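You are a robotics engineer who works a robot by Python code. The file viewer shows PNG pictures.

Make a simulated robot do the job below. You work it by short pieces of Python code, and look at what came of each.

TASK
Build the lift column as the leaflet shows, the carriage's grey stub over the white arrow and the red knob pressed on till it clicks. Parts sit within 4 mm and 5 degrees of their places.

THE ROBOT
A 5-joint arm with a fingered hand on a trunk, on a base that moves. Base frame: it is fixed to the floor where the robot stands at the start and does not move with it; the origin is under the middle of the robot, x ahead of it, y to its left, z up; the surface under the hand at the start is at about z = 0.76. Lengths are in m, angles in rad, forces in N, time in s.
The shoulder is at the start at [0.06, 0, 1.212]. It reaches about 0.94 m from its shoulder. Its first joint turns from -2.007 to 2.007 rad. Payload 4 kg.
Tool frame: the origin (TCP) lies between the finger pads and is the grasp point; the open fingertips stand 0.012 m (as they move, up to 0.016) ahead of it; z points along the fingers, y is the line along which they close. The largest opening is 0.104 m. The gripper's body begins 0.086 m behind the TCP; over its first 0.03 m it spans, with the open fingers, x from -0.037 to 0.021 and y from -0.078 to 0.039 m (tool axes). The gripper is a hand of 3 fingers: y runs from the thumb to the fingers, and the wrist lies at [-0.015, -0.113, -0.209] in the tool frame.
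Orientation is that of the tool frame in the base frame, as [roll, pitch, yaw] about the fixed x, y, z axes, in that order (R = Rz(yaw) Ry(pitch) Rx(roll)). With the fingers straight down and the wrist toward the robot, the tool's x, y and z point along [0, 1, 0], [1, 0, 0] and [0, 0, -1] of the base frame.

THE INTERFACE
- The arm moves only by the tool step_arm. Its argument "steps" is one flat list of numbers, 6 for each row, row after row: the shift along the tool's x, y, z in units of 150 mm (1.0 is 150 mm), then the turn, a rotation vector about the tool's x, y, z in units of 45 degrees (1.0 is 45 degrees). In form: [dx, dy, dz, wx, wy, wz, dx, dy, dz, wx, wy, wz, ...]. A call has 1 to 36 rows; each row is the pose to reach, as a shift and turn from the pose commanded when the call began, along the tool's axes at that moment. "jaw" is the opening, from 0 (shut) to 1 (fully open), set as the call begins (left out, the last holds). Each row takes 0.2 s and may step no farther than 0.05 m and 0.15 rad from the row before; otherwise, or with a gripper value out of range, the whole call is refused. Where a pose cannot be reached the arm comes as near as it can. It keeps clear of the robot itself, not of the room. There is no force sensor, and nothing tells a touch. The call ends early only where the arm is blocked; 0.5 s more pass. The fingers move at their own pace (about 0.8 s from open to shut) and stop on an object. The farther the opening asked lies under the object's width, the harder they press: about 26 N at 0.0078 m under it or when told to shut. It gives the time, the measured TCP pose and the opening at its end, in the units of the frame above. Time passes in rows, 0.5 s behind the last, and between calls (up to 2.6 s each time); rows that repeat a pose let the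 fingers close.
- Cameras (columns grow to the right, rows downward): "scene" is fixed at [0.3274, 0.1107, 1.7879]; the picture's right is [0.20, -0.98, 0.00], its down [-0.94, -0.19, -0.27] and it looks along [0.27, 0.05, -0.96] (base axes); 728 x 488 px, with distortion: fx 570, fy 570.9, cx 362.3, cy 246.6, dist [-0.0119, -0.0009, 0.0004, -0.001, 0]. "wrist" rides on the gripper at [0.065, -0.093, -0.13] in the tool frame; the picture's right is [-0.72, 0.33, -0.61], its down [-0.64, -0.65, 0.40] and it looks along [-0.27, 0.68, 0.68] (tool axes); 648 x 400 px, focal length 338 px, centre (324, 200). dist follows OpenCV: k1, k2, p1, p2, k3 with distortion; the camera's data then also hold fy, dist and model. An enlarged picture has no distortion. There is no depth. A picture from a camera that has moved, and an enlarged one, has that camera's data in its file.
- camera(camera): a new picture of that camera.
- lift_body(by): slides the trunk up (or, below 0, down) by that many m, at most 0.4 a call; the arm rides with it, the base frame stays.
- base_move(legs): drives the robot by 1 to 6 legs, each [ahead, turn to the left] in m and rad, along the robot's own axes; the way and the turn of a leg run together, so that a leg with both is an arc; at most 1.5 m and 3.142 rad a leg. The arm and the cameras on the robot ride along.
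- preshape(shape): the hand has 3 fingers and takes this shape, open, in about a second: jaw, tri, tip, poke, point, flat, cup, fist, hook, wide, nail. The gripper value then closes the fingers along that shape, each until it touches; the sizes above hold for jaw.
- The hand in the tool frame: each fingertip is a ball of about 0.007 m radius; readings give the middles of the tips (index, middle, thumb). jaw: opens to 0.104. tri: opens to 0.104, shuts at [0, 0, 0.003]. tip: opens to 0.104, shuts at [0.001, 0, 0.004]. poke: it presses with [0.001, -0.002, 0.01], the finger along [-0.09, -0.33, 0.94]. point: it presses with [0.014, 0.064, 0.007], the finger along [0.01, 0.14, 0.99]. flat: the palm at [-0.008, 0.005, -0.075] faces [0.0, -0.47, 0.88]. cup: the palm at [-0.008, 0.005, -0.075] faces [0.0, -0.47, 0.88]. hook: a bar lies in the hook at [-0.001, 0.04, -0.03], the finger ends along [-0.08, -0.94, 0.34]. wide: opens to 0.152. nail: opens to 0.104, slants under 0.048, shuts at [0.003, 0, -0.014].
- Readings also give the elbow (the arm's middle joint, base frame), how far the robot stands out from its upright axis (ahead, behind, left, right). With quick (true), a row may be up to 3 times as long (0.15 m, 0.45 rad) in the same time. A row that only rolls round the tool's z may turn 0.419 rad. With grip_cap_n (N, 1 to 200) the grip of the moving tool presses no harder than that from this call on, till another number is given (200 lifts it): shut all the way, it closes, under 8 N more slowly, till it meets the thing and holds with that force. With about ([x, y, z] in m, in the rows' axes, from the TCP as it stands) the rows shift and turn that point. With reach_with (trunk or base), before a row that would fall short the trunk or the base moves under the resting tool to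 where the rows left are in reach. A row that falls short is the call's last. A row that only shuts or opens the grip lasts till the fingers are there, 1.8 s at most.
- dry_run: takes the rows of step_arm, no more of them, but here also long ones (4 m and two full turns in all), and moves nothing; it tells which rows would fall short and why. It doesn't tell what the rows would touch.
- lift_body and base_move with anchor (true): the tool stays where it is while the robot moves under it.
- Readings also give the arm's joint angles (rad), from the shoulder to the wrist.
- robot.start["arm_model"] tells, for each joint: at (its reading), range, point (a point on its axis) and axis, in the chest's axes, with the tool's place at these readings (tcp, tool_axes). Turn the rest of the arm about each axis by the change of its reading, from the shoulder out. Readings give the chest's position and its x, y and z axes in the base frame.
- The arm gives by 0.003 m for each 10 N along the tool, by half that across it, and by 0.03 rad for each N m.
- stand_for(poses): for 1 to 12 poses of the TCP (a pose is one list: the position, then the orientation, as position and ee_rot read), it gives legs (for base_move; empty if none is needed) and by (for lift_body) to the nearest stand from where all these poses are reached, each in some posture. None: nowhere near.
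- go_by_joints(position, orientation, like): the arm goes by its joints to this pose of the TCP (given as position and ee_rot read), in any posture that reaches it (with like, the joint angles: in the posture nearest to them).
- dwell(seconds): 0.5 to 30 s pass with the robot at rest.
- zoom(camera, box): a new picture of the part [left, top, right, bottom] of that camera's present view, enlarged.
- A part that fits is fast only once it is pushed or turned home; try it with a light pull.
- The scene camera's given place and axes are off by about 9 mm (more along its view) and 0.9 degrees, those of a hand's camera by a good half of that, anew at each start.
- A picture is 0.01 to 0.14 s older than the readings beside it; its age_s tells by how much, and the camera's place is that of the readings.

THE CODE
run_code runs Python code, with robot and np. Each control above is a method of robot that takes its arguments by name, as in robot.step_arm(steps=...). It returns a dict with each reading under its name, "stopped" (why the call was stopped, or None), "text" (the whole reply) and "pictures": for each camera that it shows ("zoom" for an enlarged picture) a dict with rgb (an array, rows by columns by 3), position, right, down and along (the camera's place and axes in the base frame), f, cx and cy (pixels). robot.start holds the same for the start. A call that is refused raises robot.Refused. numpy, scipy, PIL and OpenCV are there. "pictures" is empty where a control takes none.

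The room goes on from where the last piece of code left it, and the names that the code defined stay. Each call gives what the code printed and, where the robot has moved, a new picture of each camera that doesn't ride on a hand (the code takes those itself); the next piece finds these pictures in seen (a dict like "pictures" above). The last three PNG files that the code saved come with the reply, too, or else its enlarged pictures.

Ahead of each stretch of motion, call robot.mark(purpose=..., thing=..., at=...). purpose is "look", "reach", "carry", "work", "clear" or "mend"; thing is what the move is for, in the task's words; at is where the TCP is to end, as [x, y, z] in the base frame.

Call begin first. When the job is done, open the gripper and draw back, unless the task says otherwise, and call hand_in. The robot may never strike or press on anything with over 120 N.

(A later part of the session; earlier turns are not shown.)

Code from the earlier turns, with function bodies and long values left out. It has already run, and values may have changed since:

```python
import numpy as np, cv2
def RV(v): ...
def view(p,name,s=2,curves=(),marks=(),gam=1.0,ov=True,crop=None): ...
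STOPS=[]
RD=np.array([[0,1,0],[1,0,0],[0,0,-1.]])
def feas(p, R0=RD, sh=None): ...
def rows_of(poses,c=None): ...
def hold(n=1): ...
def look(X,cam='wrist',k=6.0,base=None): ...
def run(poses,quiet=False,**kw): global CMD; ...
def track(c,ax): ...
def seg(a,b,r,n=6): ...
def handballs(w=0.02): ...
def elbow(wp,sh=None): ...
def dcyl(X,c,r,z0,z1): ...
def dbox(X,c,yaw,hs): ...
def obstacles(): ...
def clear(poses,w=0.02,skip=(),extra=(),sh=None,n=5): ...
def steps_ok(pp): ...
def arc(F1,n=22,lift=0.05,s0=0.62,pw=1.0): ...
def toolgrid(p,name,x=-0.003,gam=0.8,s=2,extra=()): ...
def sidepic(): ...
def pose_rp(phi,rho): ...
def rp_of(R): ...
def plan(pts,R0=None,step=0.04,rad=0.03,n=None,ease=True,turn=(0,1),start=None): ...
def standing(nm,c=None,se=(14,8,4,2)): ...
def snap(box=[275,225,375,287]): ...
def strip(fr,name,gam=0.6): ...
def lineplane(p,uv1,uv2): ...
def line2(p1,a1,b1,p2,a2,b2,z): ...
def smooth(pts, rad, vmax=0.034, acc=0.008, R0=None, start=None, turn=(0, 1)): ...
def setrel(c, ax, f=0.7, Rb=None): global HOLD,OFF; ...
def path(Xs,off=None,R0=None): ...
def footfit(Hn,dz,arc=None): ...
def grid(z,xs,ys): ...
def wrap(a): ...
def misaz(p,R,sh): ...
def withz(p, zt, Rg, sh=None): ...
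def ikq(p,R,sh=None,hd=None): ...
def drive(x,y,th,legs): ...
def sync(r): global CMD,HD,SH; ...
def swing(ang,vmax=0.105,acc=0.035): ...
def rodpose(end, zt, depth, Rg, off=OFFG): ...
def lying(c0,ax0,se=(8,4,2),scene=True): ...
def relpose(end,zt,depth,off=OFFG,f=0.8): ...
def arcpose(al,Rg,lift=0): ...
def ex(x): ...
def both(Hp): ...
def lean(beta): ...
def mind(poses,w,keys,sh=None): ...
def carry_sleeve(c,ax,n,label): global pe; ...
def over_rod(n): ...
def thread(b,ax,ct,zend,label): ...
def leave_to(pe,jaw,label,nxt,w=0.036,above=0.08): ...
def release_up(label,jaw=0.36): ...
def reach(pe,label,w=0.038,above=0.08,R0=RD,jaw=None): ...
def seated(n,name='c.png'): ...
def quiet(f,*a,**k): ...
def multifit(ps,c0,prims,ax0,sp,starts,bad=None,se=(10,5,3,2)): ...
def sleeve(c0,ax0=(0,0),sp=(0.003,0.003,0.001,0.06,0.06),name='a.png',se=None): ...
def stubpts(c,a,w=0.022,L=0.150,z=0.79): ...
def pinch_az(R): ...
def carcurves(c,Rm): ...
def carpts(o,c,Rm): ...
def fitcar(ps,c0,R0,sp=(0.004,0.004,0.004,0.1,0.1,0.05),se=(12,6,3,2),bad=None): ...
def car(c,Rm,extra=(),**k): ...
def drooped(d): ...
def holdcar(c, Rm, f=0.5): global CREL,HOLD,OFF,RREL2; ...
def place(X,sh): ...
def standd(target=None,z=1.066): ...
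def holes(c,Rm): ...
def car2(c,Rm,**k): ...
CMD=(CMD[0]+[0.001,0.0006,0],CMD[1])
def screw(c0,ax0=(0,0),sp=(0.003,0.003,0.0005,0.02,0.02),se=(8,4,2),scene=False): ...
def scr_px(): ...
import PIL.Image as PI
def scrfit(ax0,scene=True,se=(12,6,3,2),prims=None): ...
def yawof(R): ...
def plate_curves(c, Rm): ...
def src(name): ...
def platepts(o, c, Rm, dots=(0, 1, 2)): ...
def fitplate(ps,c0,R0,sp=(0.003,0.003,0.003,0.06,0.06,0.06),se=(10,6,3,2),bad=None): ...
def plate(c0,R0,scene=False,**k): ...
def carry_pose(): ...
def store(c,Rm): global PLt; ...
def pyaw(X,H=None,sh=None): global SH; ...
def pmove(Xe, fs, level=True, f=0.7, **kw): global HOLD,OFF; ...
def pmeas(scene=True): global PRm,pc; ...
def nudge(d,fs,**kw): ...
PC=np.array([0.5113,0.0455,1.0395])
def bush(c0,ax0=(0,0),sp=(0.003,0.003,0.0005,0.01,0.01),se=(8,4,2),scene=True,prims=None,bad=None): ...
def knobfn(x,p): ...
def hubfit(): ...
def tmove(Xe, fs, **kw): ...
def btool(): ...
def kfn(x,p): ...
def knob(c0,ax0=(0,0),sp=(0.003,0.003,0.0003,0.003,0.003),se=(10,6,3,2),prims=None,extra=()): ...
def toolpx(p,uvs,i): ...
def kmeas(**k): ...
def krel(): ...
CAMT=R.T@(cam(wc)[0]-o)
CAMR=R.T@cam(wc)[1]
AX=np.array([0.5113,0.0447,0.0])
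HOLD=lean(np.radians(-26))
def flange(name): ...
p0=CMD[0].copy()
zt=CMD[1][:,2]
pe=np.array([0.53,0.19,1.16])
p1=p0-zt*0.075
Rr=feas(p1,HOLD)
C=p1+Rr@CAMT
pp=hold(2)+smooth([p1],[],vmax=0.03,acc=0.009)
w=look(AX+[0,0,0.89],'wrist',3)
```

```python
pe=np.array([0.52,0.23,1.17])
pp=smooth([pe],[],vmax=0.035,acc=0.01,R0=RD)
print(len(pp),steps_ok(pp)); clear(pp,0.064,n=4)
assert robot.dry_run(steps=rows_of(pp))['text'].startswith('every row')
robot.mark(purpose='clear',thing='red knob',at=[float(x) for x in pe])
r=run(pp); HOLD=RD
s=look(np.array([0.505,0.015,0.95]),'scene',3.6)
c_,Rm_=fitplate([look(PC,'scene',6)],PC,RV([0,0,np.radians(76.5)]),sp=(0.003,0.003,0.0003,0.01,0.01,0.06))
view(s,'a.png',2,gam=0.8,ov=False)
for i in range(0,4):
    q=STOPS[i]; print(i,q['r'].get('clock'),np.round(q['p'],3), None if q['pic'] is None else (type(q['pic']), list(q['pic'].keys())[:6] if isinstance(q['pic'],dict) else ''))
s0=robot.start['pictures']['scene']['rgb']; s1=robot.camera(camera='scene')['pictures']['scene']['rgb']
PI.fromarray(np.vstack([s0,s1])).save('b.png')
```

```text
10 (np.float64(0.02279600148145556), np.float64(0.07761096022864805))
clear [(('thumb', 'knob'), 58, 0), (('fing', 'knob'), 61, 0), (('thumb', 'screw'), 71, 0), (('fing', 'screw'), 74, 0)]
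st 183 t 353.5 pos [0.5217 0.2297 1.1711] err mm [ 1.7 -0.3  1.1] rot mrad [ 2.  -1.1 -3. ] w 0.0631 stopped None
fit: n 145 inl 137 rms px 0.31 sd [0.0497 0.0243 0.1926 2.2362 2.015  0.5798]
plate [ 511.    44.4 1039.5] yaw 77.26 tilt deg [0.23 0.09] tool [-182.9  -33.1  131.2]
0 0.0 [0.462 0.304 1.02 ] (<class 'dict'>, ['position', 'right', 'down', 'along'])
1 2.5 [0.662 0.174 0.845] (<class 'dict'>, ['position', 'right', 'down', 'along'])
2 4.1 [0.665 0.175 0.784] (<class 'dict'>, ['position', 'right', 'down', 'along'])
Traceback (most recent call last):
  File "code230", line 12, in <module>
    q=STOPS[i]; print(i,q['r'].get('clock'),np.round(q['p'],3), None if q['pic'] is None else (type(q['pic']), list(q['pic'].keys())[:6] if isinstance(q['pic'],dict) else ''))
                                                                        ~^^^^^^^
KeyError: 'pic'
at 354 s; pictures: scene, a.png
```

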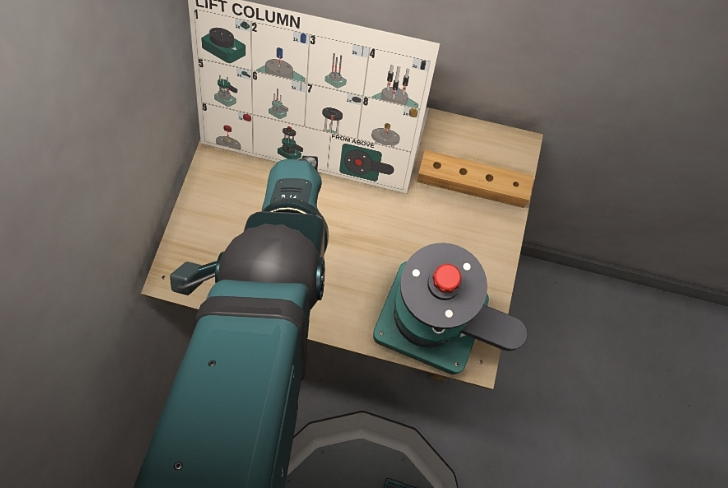

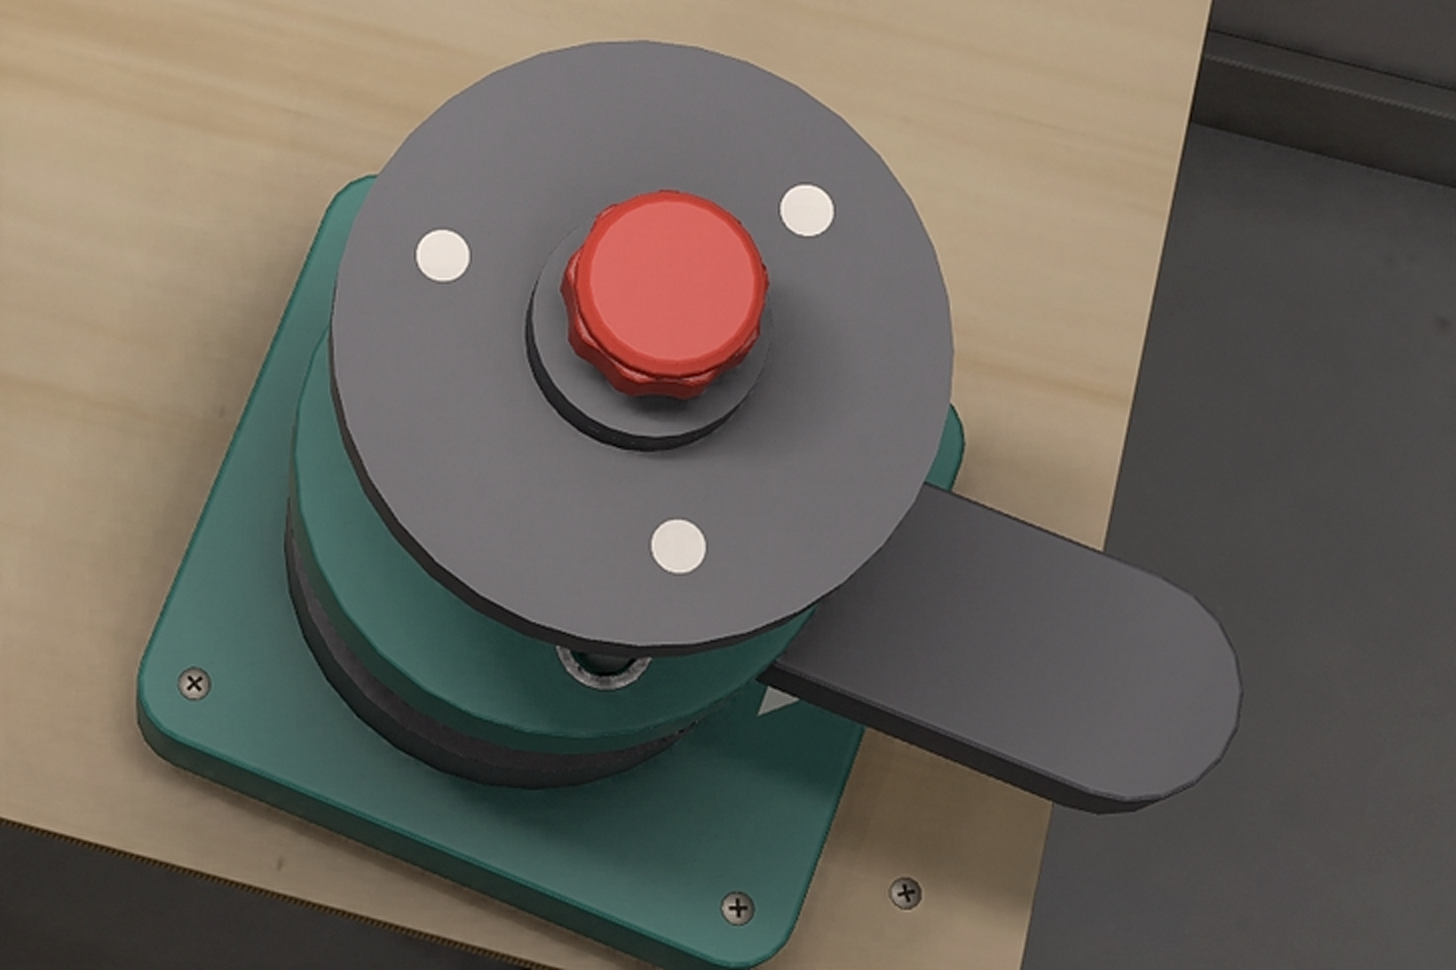

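```python
s0=robot.start['pictures']['scene']['rgb']; s1=robot.camera(camera='scene')['pictures']['scene']['rgb']
PI.fromarray(np.vstack([s0,s1])).save('b.png')
for nm,(x0,y0,x1,y1) in dict(rack=(418,160,535,208),leaflet=(200,10,430,110)).items():
    a=cv2.cvtColor(s0[y0:y1,x0:x1],cv2.COLOR_RGB2GRAY).astype(np.float32); b=cv2.cvtColor(s1[y0:y1,x0:x1],cv2.COLOR_RGB2GRAY).astype(np.float32)
    print(nm,cv2.phaseCorrelate(a,b))
```

```text
rack ((0.4291726038221171, -0.22576472706399286), 0.6495816929472817)
leaflet ((-0.006901570431708137, 0.008971157847227573), 0.9994338512818018)
at 354 s; pictures: b.png
```

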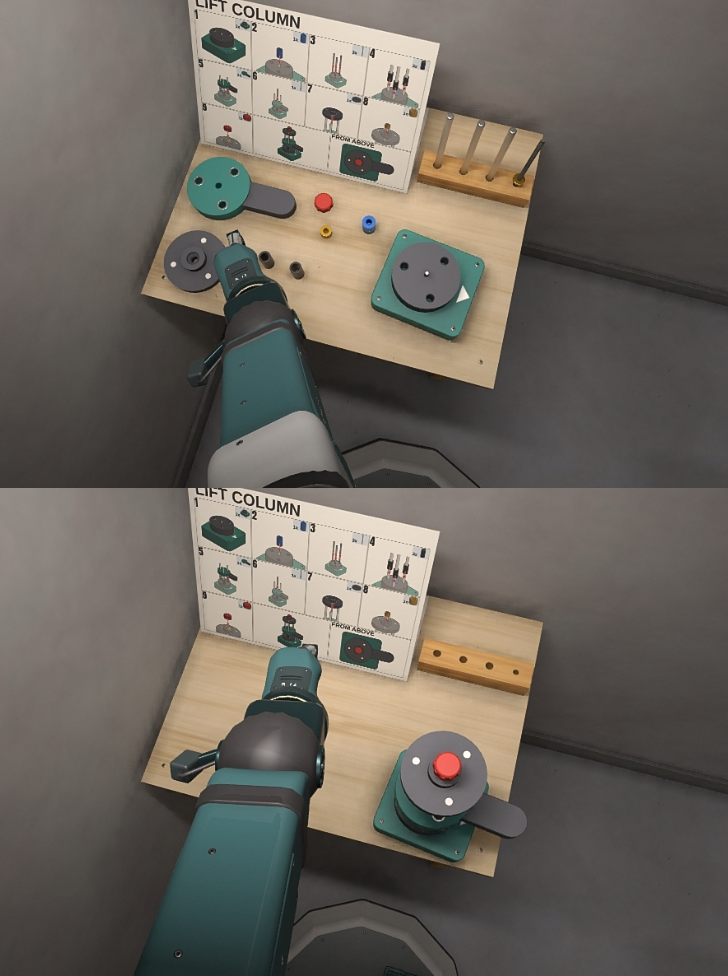

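Request:
hand_in()

```text
Handed in.
```

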